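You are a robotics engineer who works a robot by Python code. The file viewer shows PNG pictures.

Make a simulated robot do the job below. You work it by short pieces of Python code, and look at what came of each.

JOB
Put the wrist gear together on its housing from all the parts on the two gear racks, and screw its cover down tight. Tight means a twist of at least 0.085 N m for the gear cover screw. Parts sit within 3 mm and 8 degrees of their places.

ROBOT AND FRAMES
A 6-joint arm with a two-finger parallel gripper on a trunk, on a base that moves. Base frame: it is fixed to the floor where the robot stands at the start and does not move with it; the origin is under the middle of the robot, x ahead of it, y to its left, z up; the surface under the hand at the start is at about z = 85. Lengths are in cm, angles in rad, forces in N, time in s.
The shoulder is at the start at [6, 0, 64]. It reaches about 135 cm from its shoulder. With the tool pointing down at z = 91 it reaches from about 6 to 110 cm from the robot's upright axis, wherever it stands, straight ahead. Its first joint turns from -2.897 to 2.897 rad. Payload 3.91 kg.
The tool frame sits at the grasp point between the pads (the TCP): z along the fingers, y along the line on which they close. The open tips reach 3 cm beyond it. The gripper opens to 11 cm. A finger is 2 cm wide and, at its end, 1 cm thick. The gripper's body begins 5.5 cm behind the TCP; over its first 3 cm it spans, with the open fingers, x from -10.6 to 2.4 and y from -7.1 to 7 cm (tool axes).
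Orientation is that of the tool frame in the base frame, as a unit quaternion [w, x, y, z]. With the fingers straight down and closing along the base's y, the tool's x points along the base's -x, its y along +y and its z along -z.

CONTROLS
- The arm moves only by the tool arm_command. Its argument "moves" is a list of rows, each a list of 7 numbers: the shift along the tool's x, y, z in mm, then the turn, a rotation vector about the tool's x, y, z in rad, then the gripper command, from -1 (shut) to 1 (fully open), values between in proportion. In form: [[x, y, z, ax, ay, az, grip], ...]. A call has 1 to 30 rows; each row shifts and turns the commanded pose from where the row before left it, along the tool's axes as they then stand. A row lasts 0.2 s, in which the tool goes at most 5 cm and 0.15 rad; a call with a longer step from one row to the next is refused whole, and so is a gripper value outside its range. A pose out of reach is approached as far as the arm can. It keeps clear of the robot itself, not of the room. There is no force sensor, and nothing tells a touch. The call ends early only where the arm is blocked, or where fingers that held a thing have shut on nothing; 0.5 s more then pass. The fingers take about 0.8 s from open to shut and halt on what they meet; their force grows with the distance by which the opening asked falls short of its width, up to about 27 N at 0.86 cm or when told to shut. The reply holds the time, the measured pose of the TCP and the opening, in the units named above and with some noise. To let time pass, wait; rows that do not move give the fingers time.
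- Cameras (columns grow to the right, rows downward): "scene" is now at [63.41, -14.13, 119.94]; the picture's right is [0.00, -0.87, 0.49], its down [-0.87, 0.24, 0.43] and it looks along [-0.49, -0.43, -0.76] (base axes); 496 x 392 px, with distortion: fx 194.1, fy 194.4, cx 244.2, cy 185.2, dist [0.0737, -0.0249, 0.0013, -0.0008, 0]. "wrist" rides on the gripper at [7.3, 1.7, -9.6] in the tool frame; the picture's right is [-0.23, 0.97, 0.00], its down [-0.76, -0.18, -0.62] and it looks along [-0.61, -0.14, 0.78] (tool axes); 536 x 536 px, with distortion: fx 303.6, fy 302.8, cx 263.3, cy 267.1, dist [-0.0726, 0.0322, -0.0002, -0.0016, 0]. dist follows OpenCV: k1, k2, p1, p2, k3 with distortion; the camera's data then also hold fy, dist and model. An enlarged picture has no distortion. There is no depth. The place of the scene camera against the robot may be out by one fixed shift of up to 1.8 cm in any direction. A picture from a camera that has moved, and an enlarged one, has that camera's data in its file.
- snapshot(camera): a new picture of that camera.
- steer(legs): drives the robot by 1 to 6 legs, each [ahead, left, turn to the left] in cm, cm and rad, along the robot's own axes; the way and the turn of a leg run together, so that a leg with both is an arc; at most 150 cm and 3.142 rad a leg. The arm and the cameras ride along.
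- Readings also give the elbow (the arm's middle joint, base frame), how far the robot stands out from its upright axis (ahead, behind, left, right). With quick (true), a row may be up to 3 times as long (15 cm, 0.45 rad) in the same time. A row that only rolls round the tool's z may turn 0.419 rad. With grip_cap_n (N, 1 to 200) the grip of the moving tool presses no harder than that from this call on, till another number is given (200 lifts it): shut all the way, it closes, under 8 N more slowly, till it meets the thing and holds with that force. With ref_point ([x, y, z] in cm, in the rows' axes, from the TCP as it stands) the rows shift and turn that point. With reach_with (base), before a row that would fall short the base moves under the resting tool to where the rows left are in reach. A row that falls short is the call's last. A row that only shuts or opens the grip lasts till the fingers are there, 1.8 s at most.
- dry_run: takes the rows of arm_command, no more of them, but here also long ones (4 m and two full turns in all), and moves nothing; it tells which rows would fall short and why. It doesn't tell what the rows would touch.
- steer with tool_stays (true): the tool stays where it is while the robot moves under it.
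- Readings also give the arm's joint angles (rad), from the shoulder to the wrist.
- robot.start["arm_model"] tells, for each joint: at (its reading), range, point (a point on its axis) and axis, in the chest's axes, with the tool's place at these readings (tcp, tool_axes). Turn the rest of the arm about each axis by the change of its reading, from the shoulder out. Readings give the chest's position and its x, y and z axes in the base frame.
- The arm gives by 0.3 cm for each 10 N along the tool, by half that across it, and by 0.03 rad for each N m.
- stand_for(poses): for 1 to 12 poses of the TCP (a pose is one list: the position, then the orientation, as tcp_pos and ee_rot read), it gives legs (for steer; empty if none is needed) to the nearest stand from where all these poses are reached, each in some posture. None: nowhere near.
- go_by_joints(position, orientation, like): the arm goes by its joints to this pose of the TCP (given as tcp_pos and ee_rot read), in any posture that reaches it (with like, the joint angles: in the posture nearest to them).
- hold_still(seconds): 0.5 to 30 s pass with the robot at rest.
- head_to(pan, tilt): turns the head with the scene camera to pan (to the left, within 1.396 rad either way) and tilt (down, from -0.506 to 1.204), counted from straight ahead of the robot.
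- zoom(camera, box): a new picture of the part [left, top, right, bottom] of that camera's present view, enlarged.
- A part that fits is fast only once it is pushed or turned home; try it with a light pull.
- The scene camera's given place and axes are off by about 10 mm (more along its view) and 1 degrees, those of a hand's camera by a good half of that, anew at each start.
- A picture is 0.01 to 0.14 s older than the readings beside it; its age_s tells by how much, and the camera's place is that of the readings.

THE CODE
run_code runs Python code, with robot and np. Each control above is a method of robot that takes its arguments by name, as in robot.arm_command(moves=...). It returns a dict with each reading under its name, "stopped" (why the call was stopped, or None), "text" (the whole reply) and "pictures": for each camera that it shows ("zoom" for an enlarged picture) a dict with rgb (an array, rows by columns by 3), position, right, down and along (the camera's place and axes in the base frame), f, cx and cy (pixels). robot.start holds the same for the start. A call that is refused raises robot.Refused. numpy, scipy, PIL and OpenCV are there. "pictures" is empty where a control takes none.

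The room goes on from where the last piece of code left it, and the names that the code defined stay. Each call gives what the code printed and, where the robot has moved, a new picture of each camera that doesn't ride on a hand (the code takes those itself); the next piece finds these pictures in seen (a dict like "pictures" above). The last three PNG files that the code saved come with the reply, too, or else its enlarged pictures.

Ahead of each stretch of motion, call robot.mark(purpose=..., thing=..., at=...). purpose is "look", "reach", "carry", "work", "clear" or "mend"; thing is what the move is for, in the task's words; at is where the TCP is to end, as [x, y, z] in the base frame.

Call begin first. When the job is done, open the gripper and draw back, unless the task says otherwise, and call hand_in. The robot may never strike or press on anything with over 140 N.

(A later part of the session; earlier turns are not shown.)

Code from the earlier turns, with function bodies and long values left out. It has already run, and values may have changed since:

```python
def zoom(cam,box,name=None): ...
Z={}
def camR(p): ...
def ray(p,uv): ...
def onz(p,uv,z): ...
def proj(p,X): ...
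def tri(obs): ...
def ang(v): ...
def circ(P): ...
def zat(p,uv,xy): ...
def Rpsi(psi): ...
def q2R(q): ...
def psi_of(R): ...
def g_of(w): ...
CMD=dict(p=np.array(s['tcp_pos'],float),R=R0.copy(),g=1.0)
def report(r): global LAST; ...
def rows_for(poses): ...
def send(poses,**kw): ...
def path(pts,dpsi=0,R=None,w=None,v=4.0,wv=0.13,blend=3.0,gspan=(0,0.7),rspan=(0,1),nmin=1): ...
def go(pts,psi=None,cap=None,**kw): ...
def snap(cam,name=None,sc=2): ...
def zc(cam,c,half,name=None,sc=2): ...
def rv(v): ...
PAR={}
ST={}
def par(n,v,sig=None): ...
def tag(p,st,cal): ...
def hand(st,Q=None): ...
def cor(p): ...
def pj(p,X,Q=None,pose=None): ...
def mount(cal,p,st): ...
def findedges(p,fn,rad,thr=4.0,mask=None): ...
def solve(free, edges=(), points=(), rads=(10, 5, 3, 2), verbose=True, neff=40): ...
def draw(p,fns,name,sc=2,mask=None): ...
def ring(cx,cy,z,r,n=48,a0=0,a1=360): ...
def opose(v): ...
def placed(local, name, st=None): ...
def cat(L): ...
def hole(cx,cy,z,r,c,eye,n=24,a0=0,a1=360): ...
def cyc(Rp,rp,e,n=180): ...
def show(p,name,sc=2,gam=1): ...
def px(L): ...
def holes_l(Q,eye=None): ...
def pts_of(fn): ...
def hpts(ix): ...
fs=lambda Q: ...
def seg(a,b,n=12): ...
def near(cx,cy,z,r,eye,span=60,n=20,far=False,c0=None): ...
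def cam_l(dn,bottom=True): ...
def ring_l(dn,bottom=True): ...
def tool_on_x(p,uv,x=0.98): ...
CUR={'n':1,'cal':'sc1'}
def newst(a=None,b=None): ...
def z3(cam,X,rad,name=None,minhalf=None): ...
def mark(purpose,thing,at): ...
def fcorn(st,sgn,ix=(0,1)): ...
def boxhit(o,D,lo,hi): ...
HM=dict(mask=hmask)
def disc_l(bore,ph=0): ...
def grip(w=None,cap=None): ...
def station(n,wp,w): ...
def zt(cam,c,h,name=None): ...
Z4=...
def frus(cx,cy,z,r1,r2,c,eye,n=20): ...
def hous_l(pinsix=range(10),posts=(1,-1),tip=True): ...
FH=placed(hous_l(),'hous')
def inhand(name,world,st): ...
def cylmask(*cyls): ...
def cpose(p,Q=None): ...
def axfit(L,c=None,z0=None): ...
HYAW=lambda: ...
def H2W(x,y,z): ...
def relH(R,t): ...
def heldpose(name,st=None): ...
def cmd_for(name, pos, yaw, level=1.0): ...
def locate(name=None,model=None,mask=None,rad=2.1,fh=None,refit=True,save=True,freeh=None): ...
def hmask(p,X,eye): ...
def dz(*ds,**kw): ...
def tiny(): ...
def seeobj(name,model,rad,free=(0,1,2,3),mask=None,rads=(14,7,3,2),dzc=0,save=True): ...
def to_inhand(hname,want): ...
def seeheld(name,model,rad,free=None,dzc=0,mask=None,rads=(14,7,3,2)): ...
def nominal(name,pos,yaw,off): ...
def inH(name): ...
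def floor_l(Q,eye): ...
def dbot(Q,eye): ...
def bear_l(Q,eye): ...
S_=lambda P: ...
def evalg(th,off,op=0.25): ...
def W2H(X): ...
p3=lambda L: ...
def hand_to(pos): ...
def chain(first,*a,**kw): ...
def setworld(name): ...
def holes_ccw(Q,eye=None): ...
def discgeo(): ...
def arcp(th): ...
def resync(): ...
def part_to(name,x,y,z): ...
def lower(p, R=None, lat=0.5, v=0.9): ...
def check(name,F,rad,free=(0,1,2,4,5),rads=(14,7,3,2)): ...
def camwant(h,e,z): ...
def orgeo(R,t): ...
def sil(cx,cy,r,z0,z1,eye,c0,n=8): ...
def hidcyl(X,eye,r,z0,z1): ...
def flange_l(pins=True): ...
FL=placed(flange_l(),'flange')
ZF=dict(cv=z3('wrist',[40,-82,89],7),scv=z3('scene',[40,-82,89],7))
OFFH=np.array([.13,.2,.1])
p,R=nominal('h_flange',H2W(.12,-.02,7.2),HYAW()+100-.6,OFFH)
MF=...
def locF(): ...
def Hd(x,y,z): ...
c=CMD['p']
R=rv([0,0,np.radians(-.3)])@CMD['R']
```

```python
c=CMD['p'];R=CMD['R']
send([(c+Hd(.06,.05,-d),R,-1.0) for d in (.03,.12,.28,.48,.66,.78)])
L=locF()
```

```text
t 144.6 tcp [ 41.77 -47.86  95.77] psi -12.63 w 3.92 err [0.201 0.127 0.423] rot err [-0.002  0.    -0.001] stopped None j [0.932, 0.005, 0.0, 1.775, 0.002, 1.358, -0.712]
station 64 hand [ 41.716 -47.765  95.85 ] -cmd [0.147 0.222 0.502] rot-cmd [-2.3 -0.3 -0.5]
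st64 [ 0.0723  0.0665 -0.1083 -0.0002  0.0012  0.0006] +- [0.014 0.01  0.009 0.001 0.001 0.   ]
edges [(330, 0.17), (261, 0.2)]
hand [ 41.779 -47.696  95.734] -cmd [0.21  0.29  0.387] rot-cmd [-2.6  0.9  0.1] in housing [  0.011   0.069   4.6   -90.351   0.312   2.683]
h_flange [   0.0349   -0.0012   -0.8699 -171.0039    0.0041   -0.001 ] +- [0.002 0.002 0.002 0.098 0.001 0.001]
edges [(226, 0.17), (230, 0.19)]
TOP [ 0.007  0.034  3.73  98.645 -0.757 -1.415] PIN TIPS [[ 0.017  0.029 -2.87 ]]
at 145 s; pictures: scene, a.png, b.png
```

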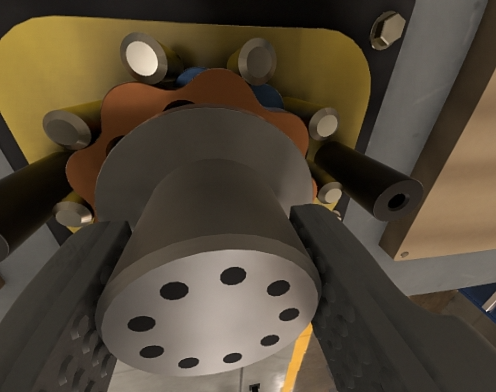

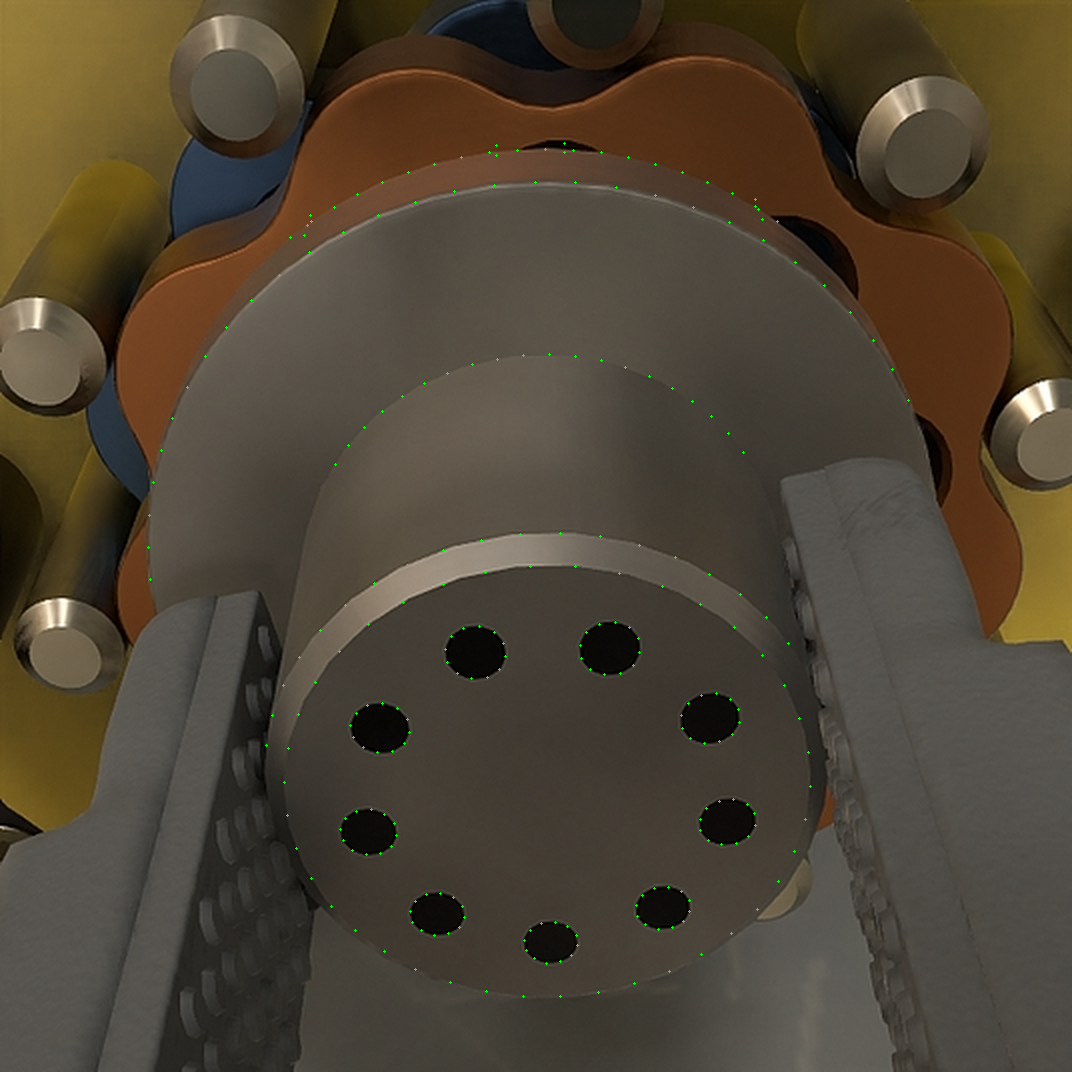

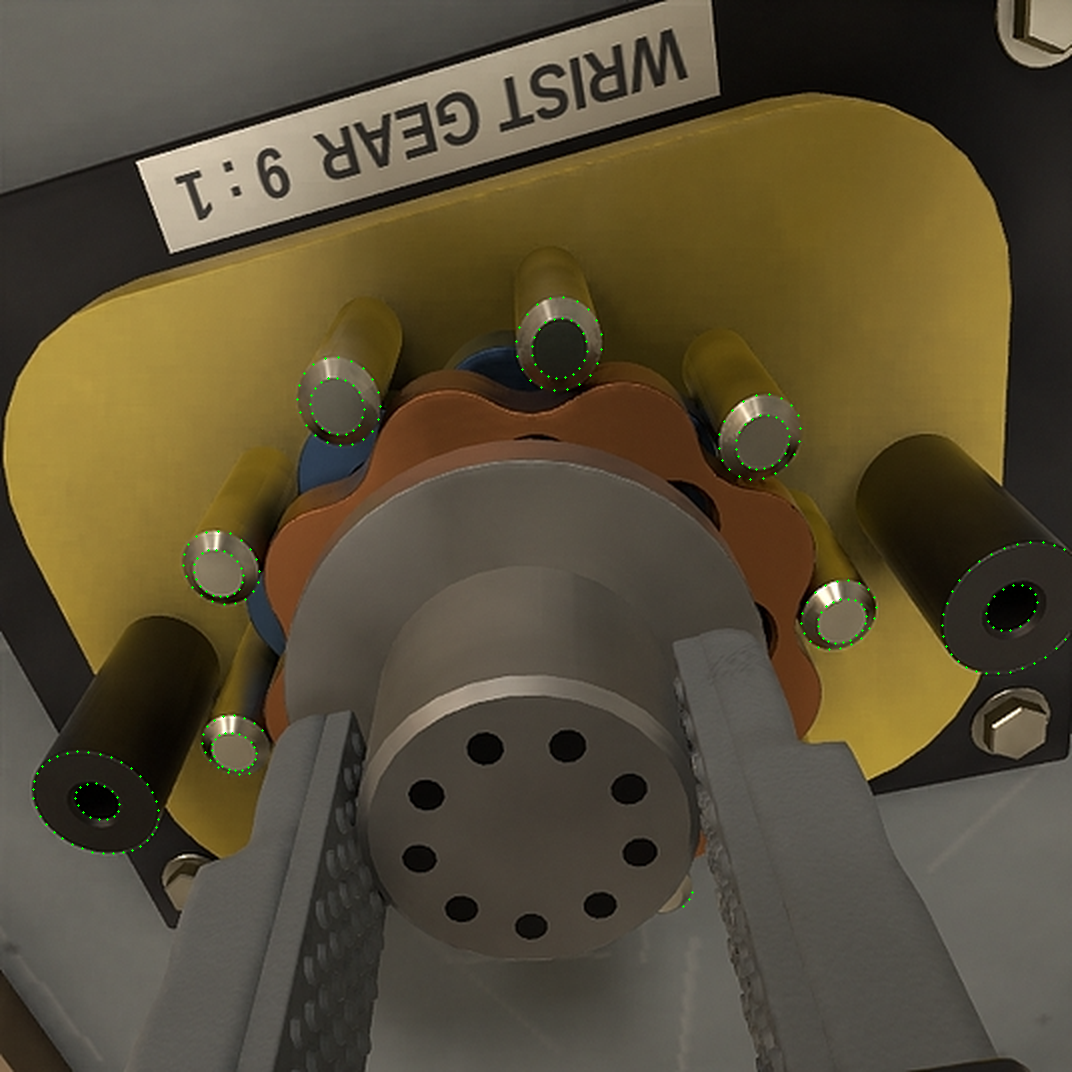

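```python
dz(-.12,-.15,0.08)
mark('clear','output flange',CMD['p']+[0,0,4]);grip(5.0)
L=locate(None,None,MF,save=False);PAR['flange'][:]=[*H2W(0,0,3.72),HYAW()+98.65,0,0]
a=z3('wrist',H2W(0,0,1.5),4.2);solve(['flange'],[(a,FL,HM),(CUR['scene'],FL,HM)],rads=(8,4,2));inH('flange')
B=tri([(cor(ZF['W']),px([247,563])),(cor(Z['r0']),px([689,452]))]);print('boss',B)
H1=tri([(cor(ZF['S']),[345,78]),(cor(ST[60]['S']),px([797,166])),(cor(Z4['wcv']),px([582,478]))]);print(H1)
H2=tri([(cor(ZF['W']),px([168,613])),(cor(Z['r0']),px([747,447]))]);print(H2,ang(H1[0]-H2[0]),np.linalg.norm(H1[0]-H2[0]))
cc=(H1[0]+H2[0])/2;par('cover',[*cc,ang(H1[0]-H2[0]),0,0])
Rc,tc=opose(PAR['cover']);print((onz(cor(ZF['W']),px([(150,450),(80,525),(140,620),(215,662),(280,373),(350,410)]),cc[2])-tc)@Rc)
print(axfit([(ZF['W'],[(175,552),(245,516),(260,612)])],cc,cc[2]+1.5))
show(ZF['wcv'],'a.png')
```

```text
t 145.4 tcp [ 41.77 -47.86  95.77] psi -12.52 w 3.92 err [0.201 0.127 0.343] rot err [-0.002  0.     0.001] stopped None j [0.932, 0.005, 0.0, 1.773, 0.0, 1.358, -0.712]
t 146.1 tcp [ 41.6  -47.89  95.59] psi -12.52 w 5.01 err [0.031 0.097 0.163] rot err [-0.002  0.     0.001] stopped None j [0.932, 0.003, 0.0, 1.778, 0.0, 1.356, -0.712]
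station 65 hand [ 41.737 -47.601  95.655] -cmd [0.168 0.386 0.228] rot-cmd [0.5 0.5 2.1]
st65 [-0.036  -0.0087 -0.0751 -0.0024  0.0024 -0.0018] +- [0.013 0.01  0.009 0.001 0.001 0.   ]
edges [(300, 0.19), (251, 0.2)]
hand [ 41.672 -47.645  95.572] -cmd [0.103 0.342 0.145] rot-cmd [-1.9  2.9  0.3] in housing [  0.039   0.185   4.438 -90.343   2.39    2.484]
flange [ 41.8255 -47.7042  94.8595 176.4304   0.0013   0.0021] +- [0.002 0.002 0.002 0.097 0.001 0.001]
edges [(227, 0.16), (232, 0.22)]
flange in housing [ 0.013  0.022  3.725 98.653  2.326 -0.856]
boss (array([ 40.975, -83.922,  90.016]), [0.244, 0.244])
(array([ 42.427, -78.154,  88.548]), [0.072, 0.055, 0.025])
(array([ 39.676, -90.398,  88.708]), [0.098, 0.098]) 77.33355713337033 12.549775625694382
[[ 0.653  5.437  0.   ]
 [-4.745  5.111  0.   ]
 [-7.75   0.546  0.   ]
 [-7.402 -3.28   0.   ]
 [ 6.752  4.591  0.   ]
 [ 7.637  2.291  0.   ]]
r 2.661 z 89.577 (rel 0.949) res 0.198
at 146 s; pictures: scene, a.png
```

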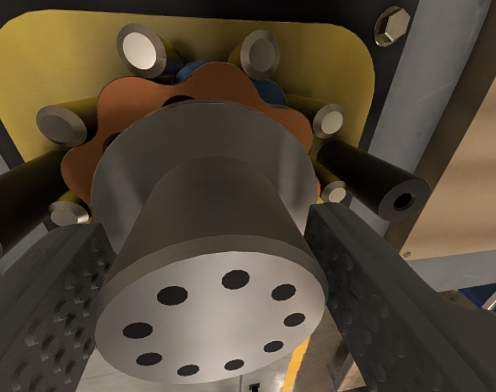

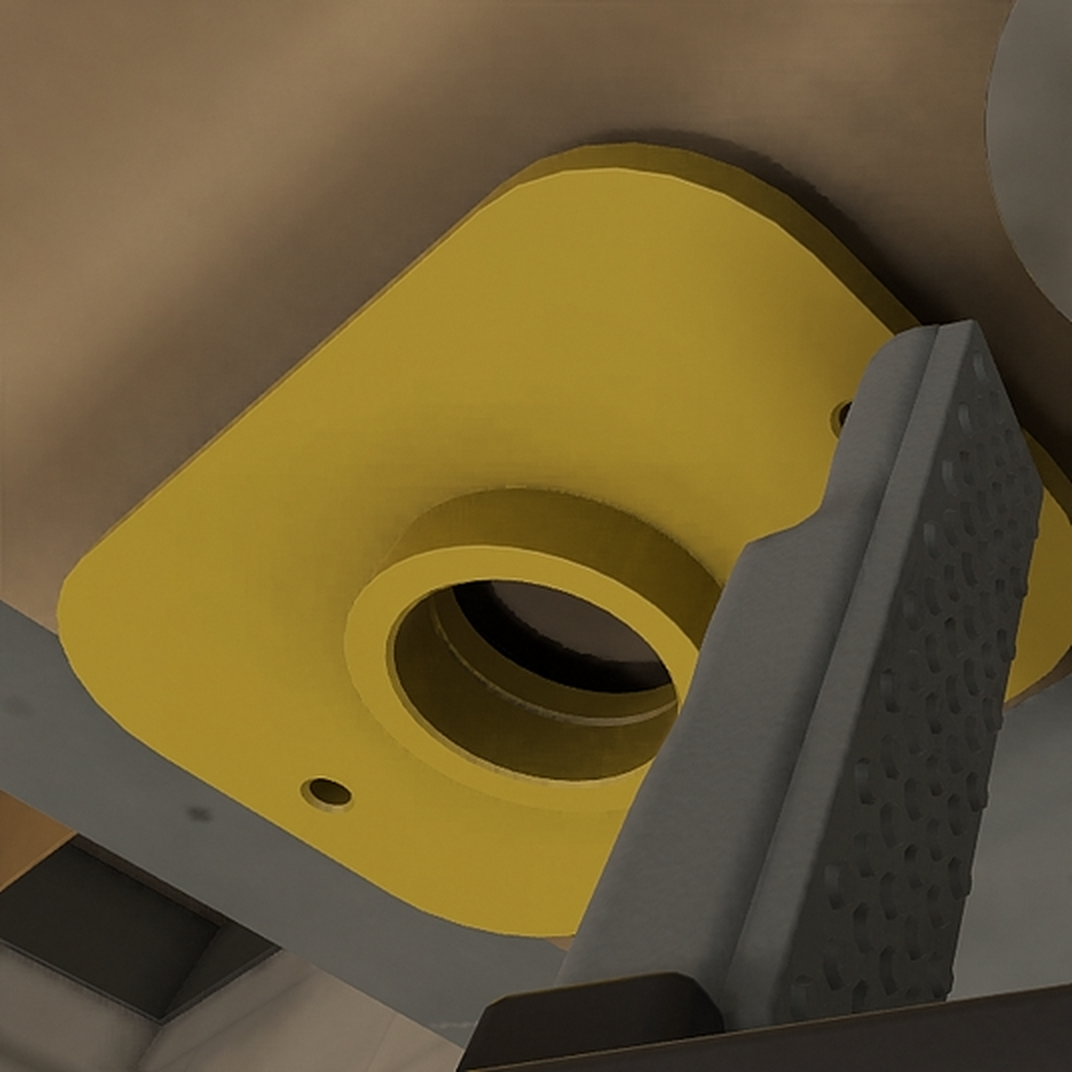

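```python
z_=ST[64]['loc']['zw'];z2=ST[49]['loc']['zw']
print('label',W2H(onz(cor(z2),px([(322,11),(321,118),(878,222),(906,128)]),85.55)))
print('bolts',W2H(onz(cor(ST[4]['W']),px([(265,251),(790,333),(722,10)]),85.65)))
print('yellow',W2H(onz(cor(ST[4]['W']),px([(450,150),(310,270),(735,160),(650,64),(700,385)]),87.34)))
print('plate corner',W2H(tri([(cor(ST[4]['W']),px([222,234])),(cor(ST[4]['S']),px([652,352])),(cor(ST[25]['W']),px([780,527]))][:2])[0]))
par('dy',[7.8,5.5,3.0,-3.79]);par('dpl',[9.9,6.9,-5.5]);par('dlab',[4,5.5,6.7,-5.5]);par('dbo',[8.7,5.7,.75,-5.4])
def rrect(a,b,r,z,n=14):
    L=[seg([-a+r,sg*b,z],[a-r,sg*b,z],2*n) for sg in (1,-1)]+[seg([sg*a,-b+r,z],[sg*a,b-r,z],n) for sg in (1,-1)]
    for k,(sx,sy) in enumerate(((1,1),(-1,1),(-1,-1),(1,-1))): L.append(ring(sx*(a-r),sy*(b-r),z,r-.012,n,90*k+3,90*k+87)[:2])
    return L
def base_l(Q,eye):
    L=rrect(*Q['dy']);a,b,z=Q['dpl'];L+=[seg([-a,sg*b,z],[a,sg*b,z],40) for sg in (1,-1)]+[seg([sg*a,-b,z],[sg*a,b,z],30) for sg in (1,-1)]
    a,y0,y1,z=Q['dlab'];L+=[seg([-a,y1,z],[a,y1,z],20),seg([-a,y0+.2,z],[-a,y1,z],12),seg([a,y0+.2,z],[a,y1,z],12)]
    a,b,r,z=Q['dbo'];L+=[ring(sx*a,sy*b,z,r,24)[:2] for sx in (1,-1) for sy in (1,-1)]
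    return cat(L)
FBa=placed(base_l,'hous');draw(ST[4]['W'],[FBa],'a.png');draw(z2,[FBa],'b.png')
PAR['cover'][:3]=[41.05,-84.4,88.5]
OFF=np.array([.15,.25,.2]);tg=PAR['cover'][:3]+[0,0,6.2]-OFF
mark('reach','cover',tg-[0,0,2.9])
p=CMD['p'];go([[p[0],p[1],100.3],[tg[0],tg[1]+3,99],tg],R=Rpsi(-12.3),w=6.8,blend=2.2,v=4,gspan=(.15,.75))
n=newst('c.png')
```

```text
label [[-4.258  6.915 -5.584]
 [-4.238  5.696 -5.584]
 [ 4.279  5.732 -5.584]
 [ 4.276  6.923 -5.584]]
bolts [[-8.812  5.75  -5.484]
 [ 8.768 -5.702 -5.484]
 [ 8.68   5.561 -5.484]]
yellow [[-0.578  5.772 -3.794]
 [-6.952  4.601 -3.794]
 [ 7.737  1.75  -3.794]
 [ 5.983  5.29  -3.794]
 [ 4.604 -5.542 -3.794]]
plate corner [[-9.869  6.934 -5.411]]
t 149.8 tcp [ 40.92 -84.62  94.54] psi -12.52 w 6.69 err [0.02 0.03 0.04] rot err [ 0.002  0.002 -0.004] stopped None j [1.18, 0.578, 0.0, 0.995, 0.0, 1.566, -0.962]
station 66 hand [ 40.935 -84.459  94.533] -cmd [0.035 0.191 0.033] rot-cmd [ 3.1  2.6 -3.3]
at 150 s; pictures: scene, a.png, b.png, c.png
```

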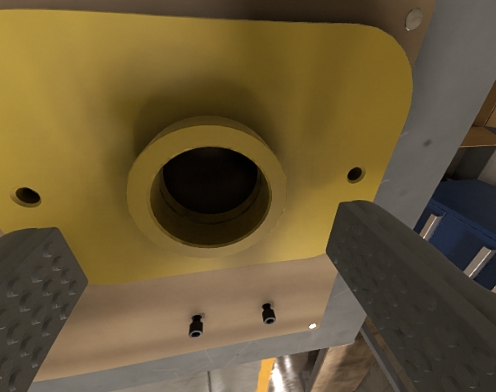

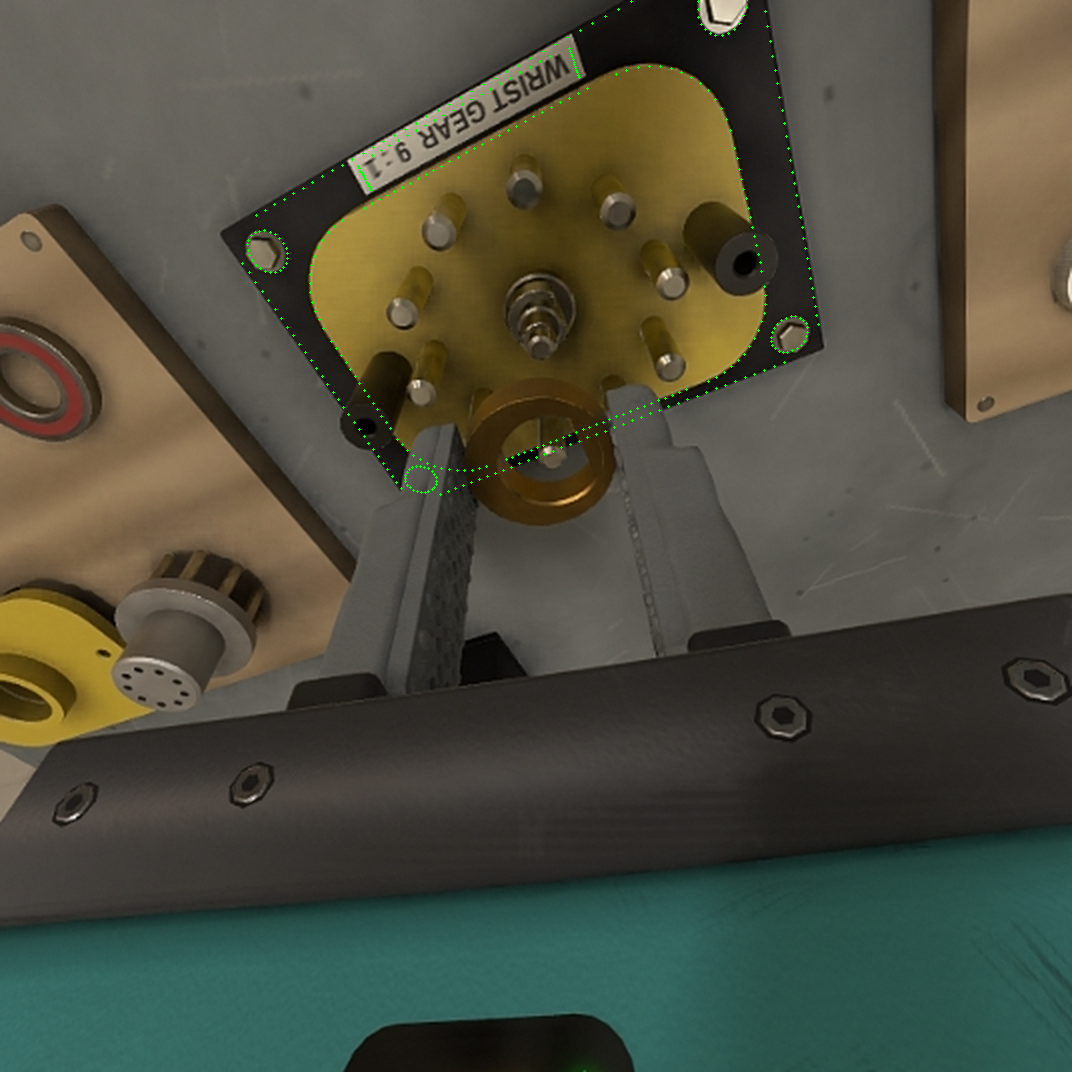

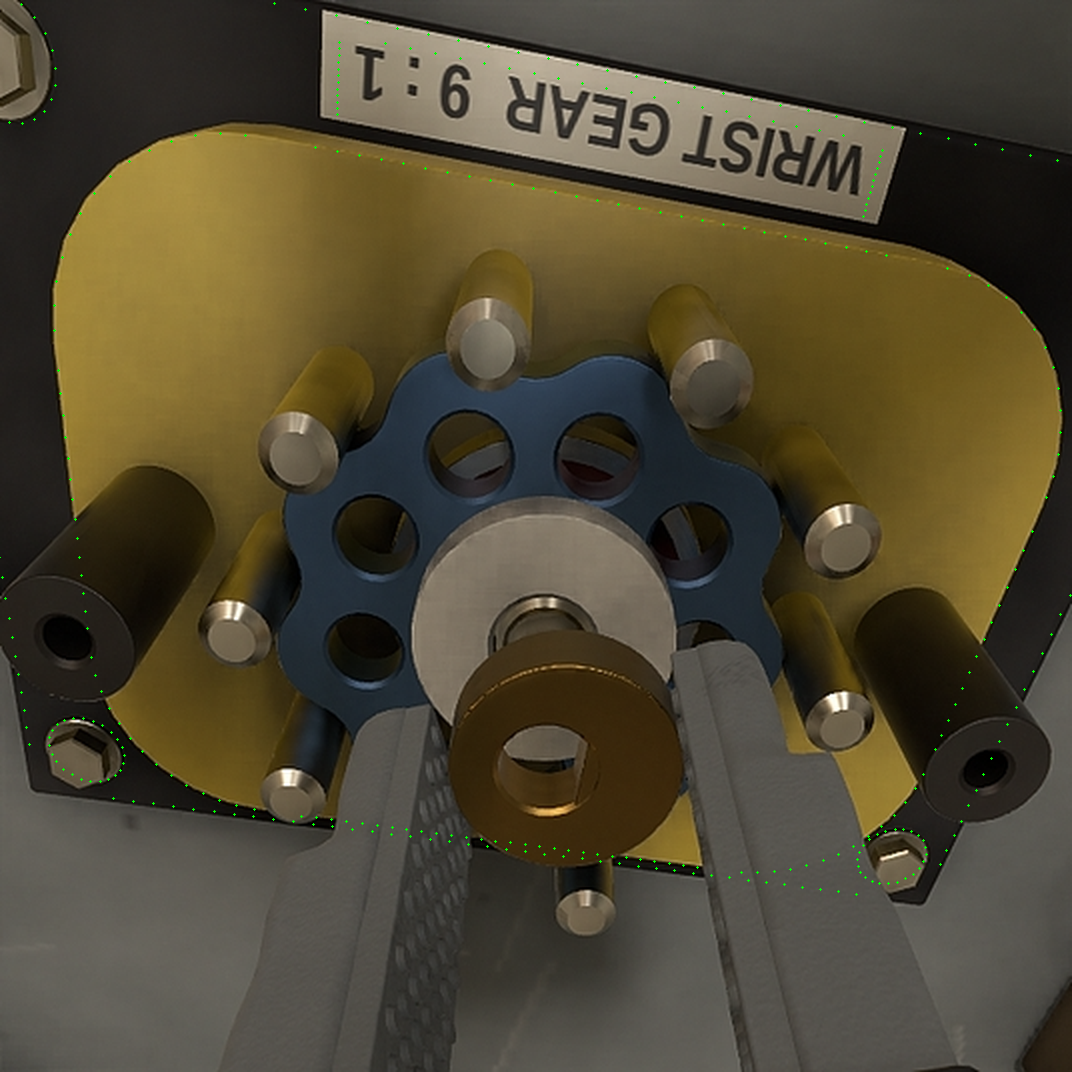

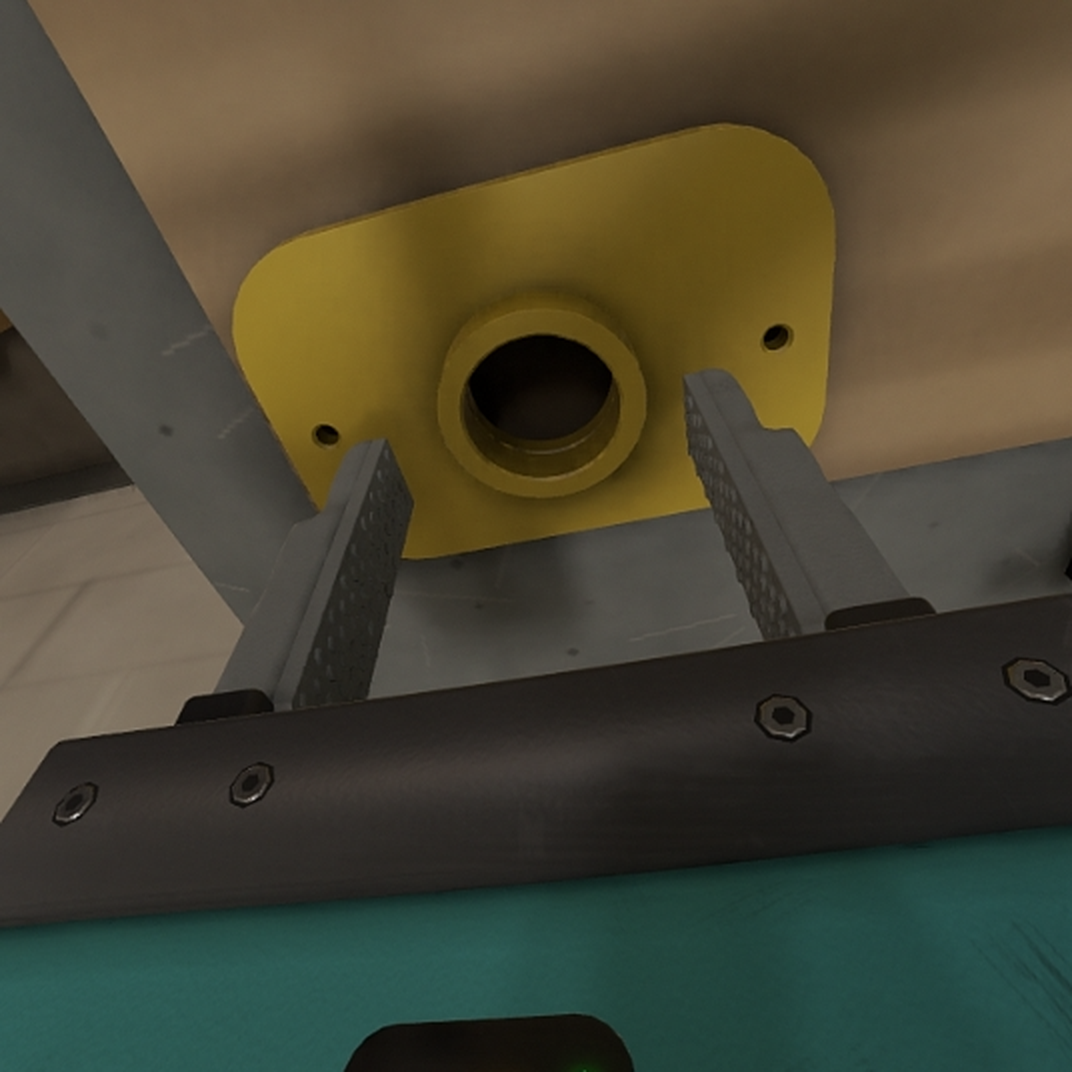

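```python
a=z3('wrist',PAR['cover'][:3],9);b=z3('scene',PAR['cover'][:3],9)
from PIL import Image
Image.fromarray(CUR['wrist']['rgb']).resize((1072,1072),Image.BICUBIC).save('a.png');Image.fromarray(CUR['scene']['rgb']).resize((992,784),Image.BICUBIC).save('b.png');Image.fromarray(a['rgb']).save('c.png')
```

```text
at 150 s; pictures: a.png, b.png, c.png
```

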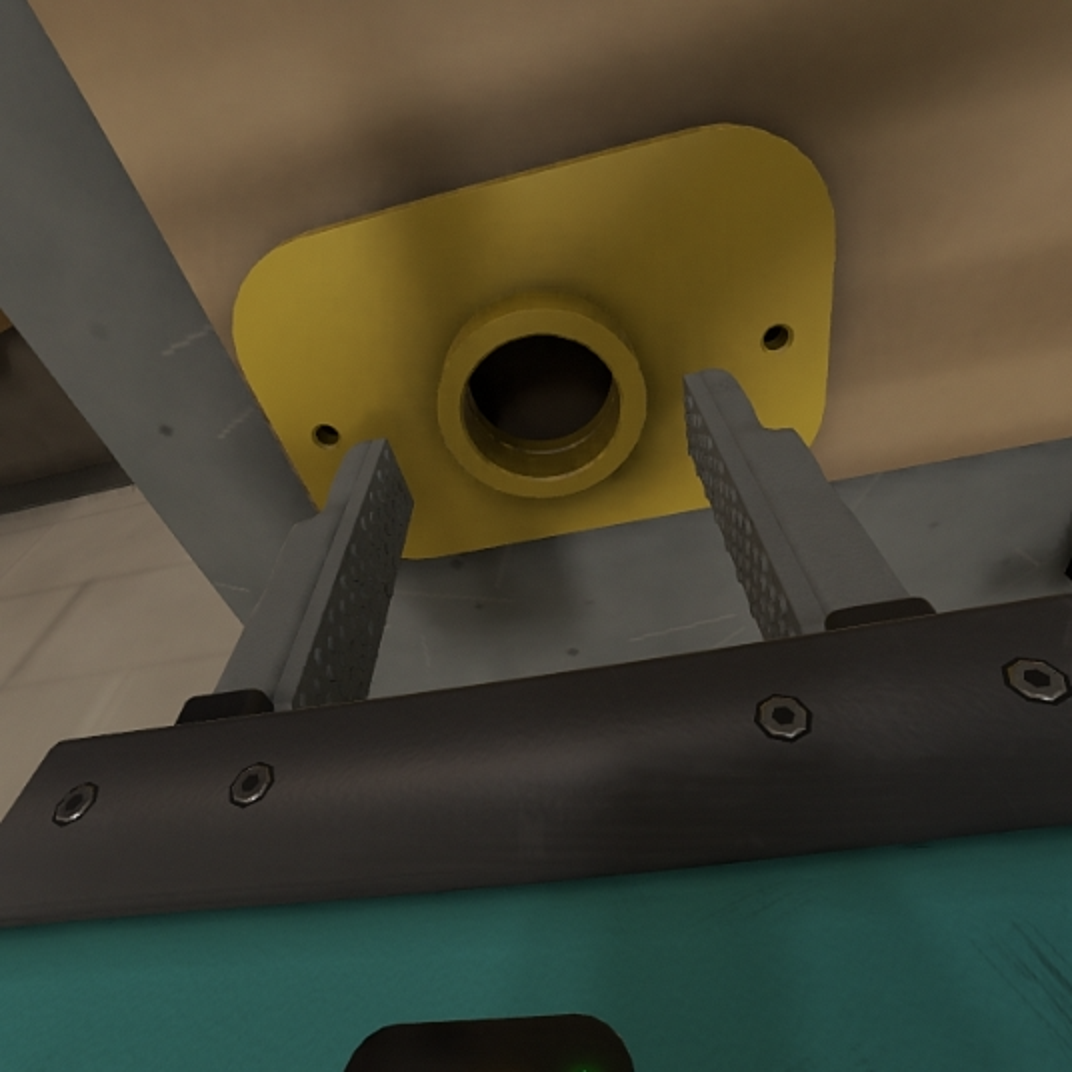

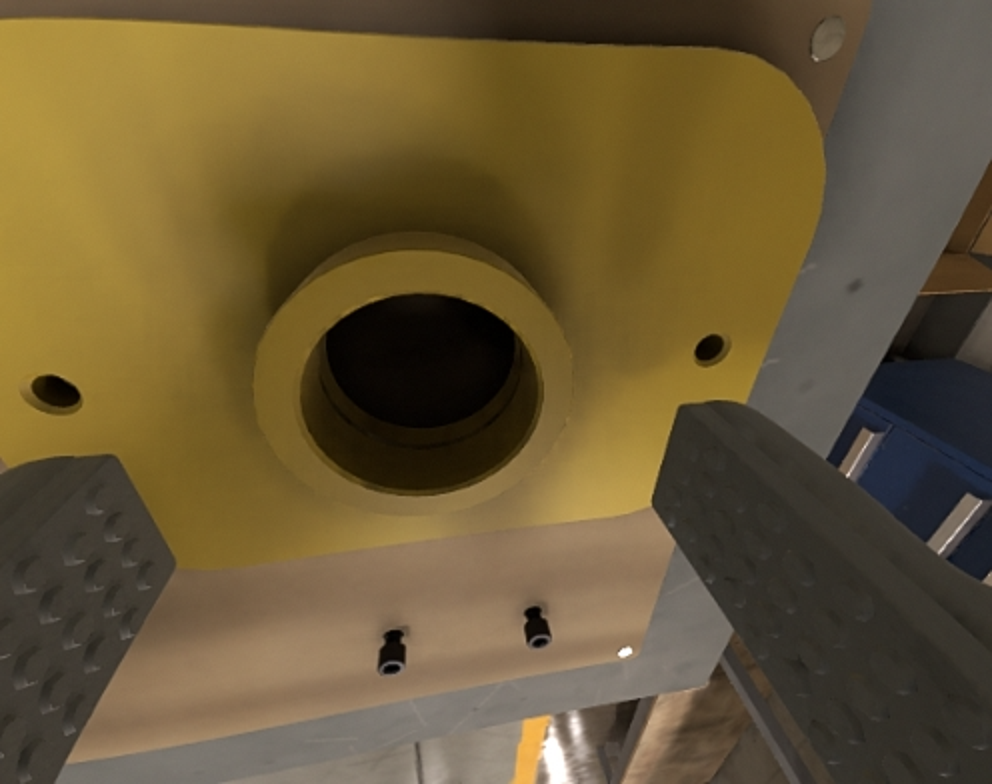

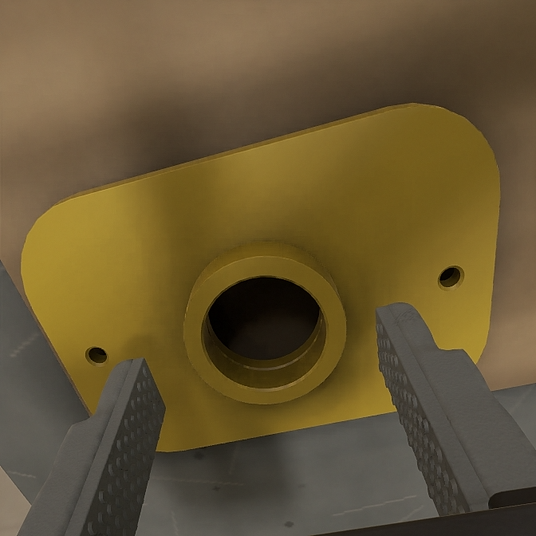

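```python
W,S=cor(CUR['wrist']),cor(CUR['scene'])
h1=tri([(W,px((327,435))),(S,px((710,349)))]);h2=tri([(W,px((777,337))),(S,px((52,394)))]);print(h1,h2)
print((h1[0]+h2[0])/2,np.linalg.norm(h1[0]-h2[0]),ang((h2[0]-h1[0])[:2]))
print(HM)
a=z3('wrist',PAR['cover'][:3]+[0,0,1],3.2);b=z3('scene',PAR['cover'][:3]+[0,0,1],3.2);show(a,'a.png',gam=.7);show(b,'b.png',gam=.7)
c=z3('scene',h2[0],.8);show(c,'c.png',gam=.7)
```

```text
(array([ 39.653, -90.67 ,  88.358]), [0.006, 0.006]) (array([ 42.377, -78.064,  88.416]), [0.023, 0.023])
[ 41.015 -84.367  88.387] 12.897040168301563 77.80804538910895
{'mask': <function hmask at 0x7f268c514c20>}
at 150 s; pictures: a.png, b.png, c.png
```

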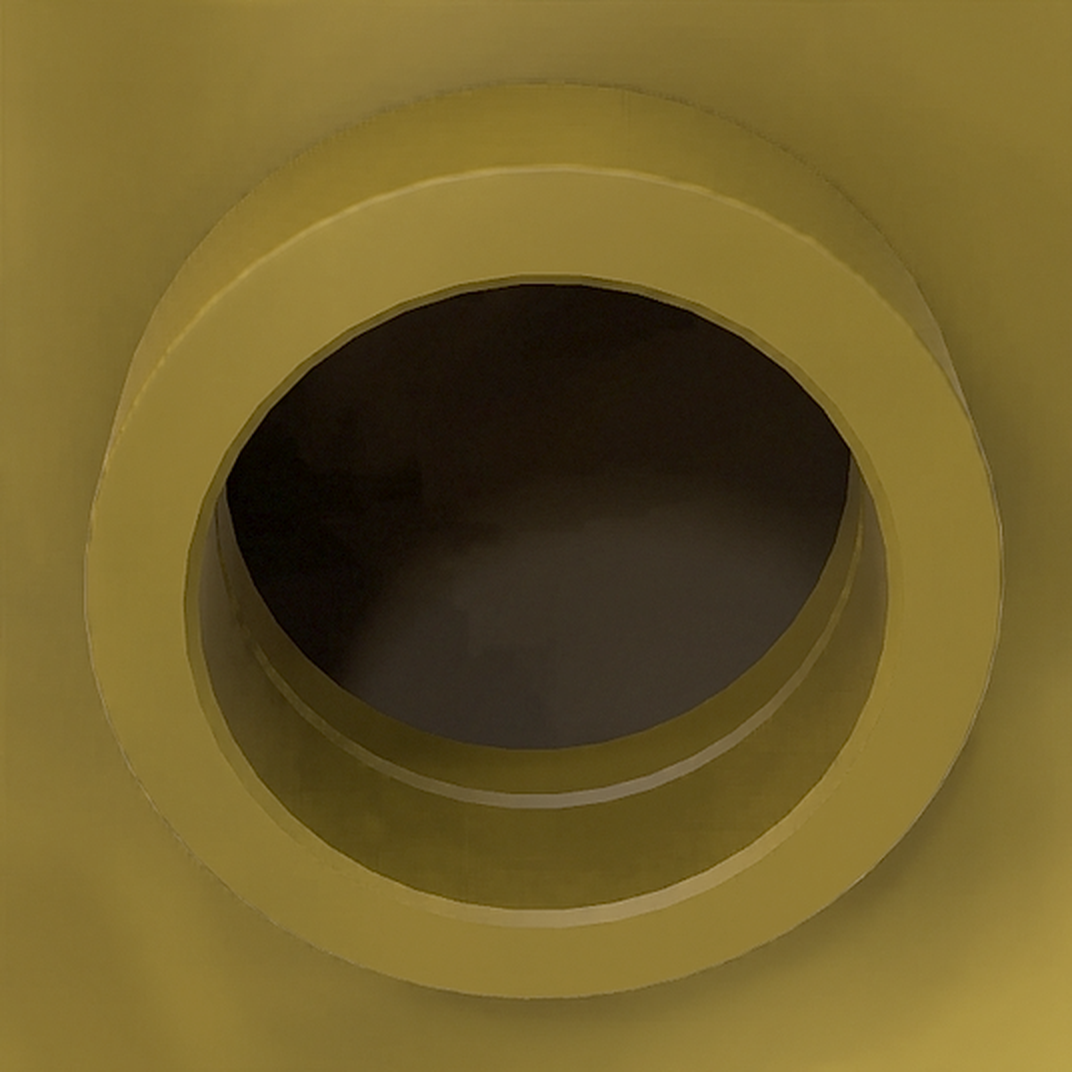

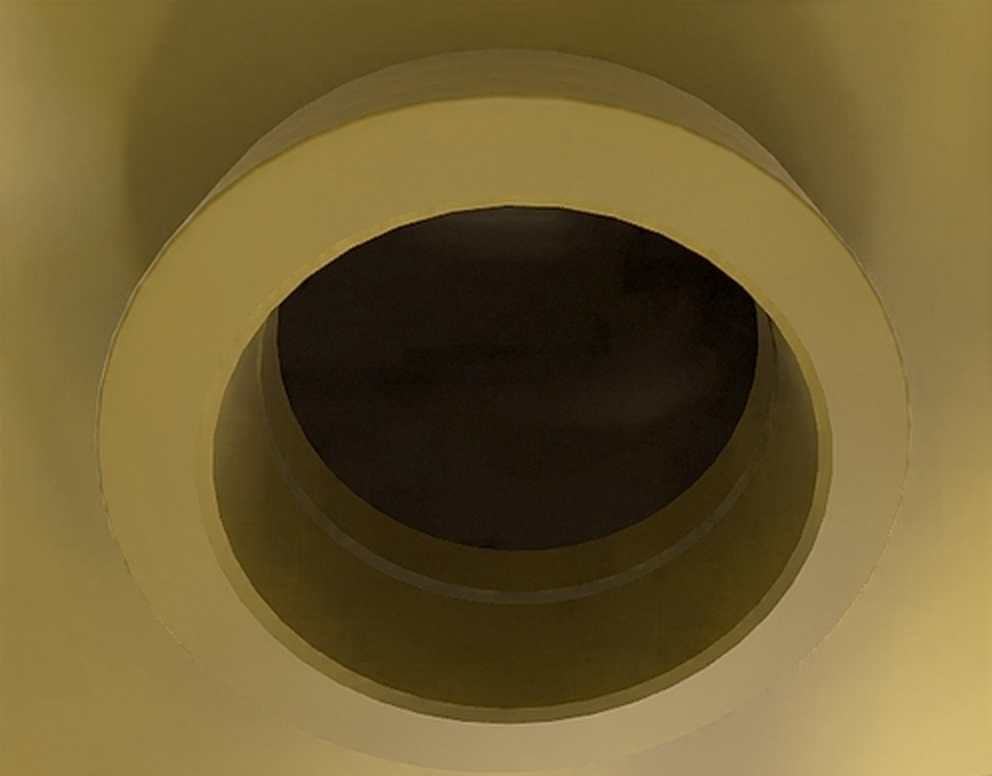

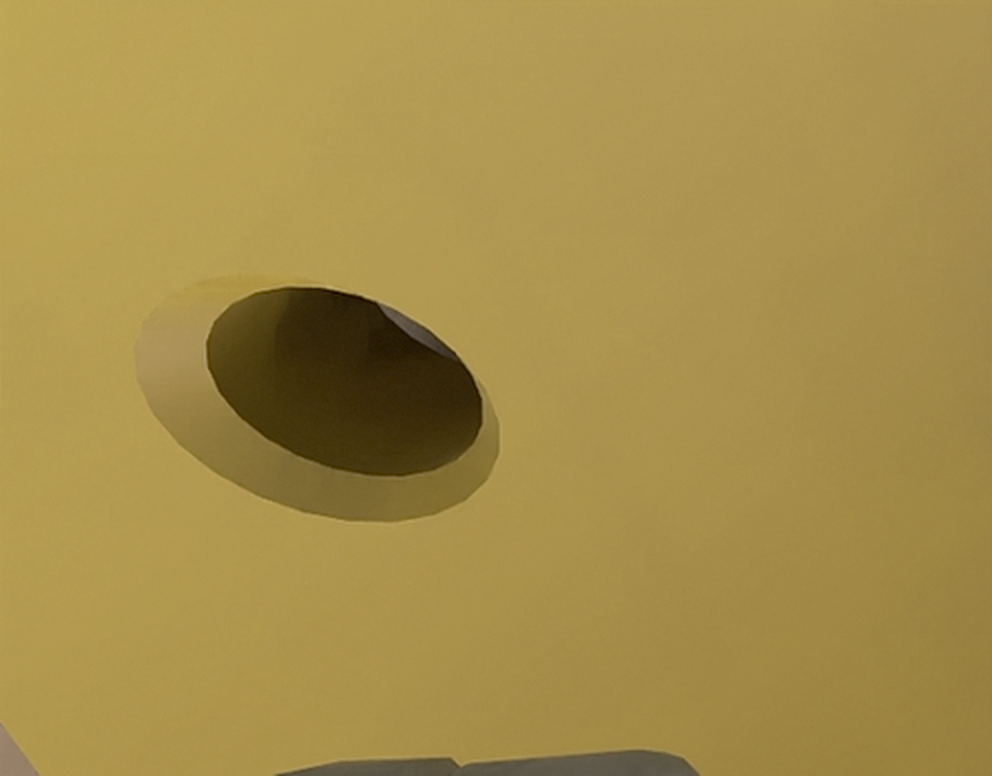

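```python
par('cover',[41.015,-84.367,88.45,77.8,0,0]);par('dcv',[2.7,1.5,2.05,.075,.34,.1,6.42,-.7]);par('dcr',[7.8,5.5,3.0])
def cover_l(Q,eye):
    Rb,hb,rb,cb,rh,ch,Xh,zb=Q['dcv']
    L=[ring(0,0,hb,Rb,72)[:2],hole(0,0,hb,rb,cb,eye,60),near(0,0,zb,rb,eye,span=45,n=20,far=True)]
    for sg in (1,-1): L+=[hole(sg*Xh,0,0,rh,ch,eye,24)]
    return cat(L)
def coverrim_l(Q,eye):
    X,T=cat(rrect(*Q['dcr'],0));return X,T
def chole_l(sg):
    def f(Q,eye):
        Rb,hb,rb,cb,rh,ch,Xh,zb=Q['dcv'];return cat([hole(sg*Xh,0,0,rh,ch,eye,36),near(sg*Xh,0,0,rh+ch,eye,span=80,n=20,far=True,c0=np.array([sg*Xh,0]))])
    return f
FC=placed(cover_l,'cover');FCr=placed(coverrim_l,'cover')
zw=z3('wrist',PAR['cover'][:3],9)
E=[(a,FC,HM),(b,FC,HM),(zw,FC,HM),(CUR['scene'],FC,HM)]
solve([('cover',[0,1,2,3]),('dcv',[0,1,2,7])],E,rads=(14,8,4))
Eh=[]
R_,t_=opose(PAR['cover'])
for sg in (1,-1):
    for cam in ('wrist','scene'): Eh.append((z3(cam,t_+R_@[sg*6.42,0,0],.8),placed(chole_l(sg),'cover'),HM))
solve(['cover',('dcv',[0,1,2,4,5,6,7]),'dcr'],E+Eh+[(zw,FCr,HM),(CUR['scene'],FCr,HM)],rads=(8,4,2,2))
draw(a,[FC],'a.png',mask=hmask);draw(zw,[FC,FCr],'b.png',mask=hmask);draw(Eh[1][0],[Eh[1][1]],'c.png')
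inhand('h_cover','cover',CUR['n']);print(PAR['h_cover'])
```

```text
cover [ 41.0368 -84.3824  88.4702  77.7538   0.       0.    ] +- [0.001 0.001 0.01  0.063]
dcv [ 2.6923  1.4025  2.0418  0.075   0.34    0.1     6.42   -0.7024] +- [0.001 0.01  0.001 0.011]
edges [(150, 0.38), (128, 0.24), (198, 0.33), (178, 0.36)]
cover [ 41.0396 -84.3803  88.4825  77.7931   0.0021   0.0001] +- [0.    0.001 0.001 0.005 0.    0.001]
dcv [ 2.6909  1.3902  2.0409  0.075   0.3358  0.1016  6.4217 -0.7128] +- [0.001 0.003 0.001 0.    0.001 0.001 0.005]
dcr [7.7955 5.2082 2.9808] +- [0.006 0.003 0.02 ]
edges [(149, 0.38), (127, 0.21), (196, 0.37), (178, 0.27), (52, 0.25), (53, 0.17), (54, 0.08), (54, 0.08), (116, 0.4), (80, 0.58)]
[ 0.104  0.085 -6.05  90.285 -0.    -0.003]
at 150 s; pictures: a.png, b.png, c.png
```

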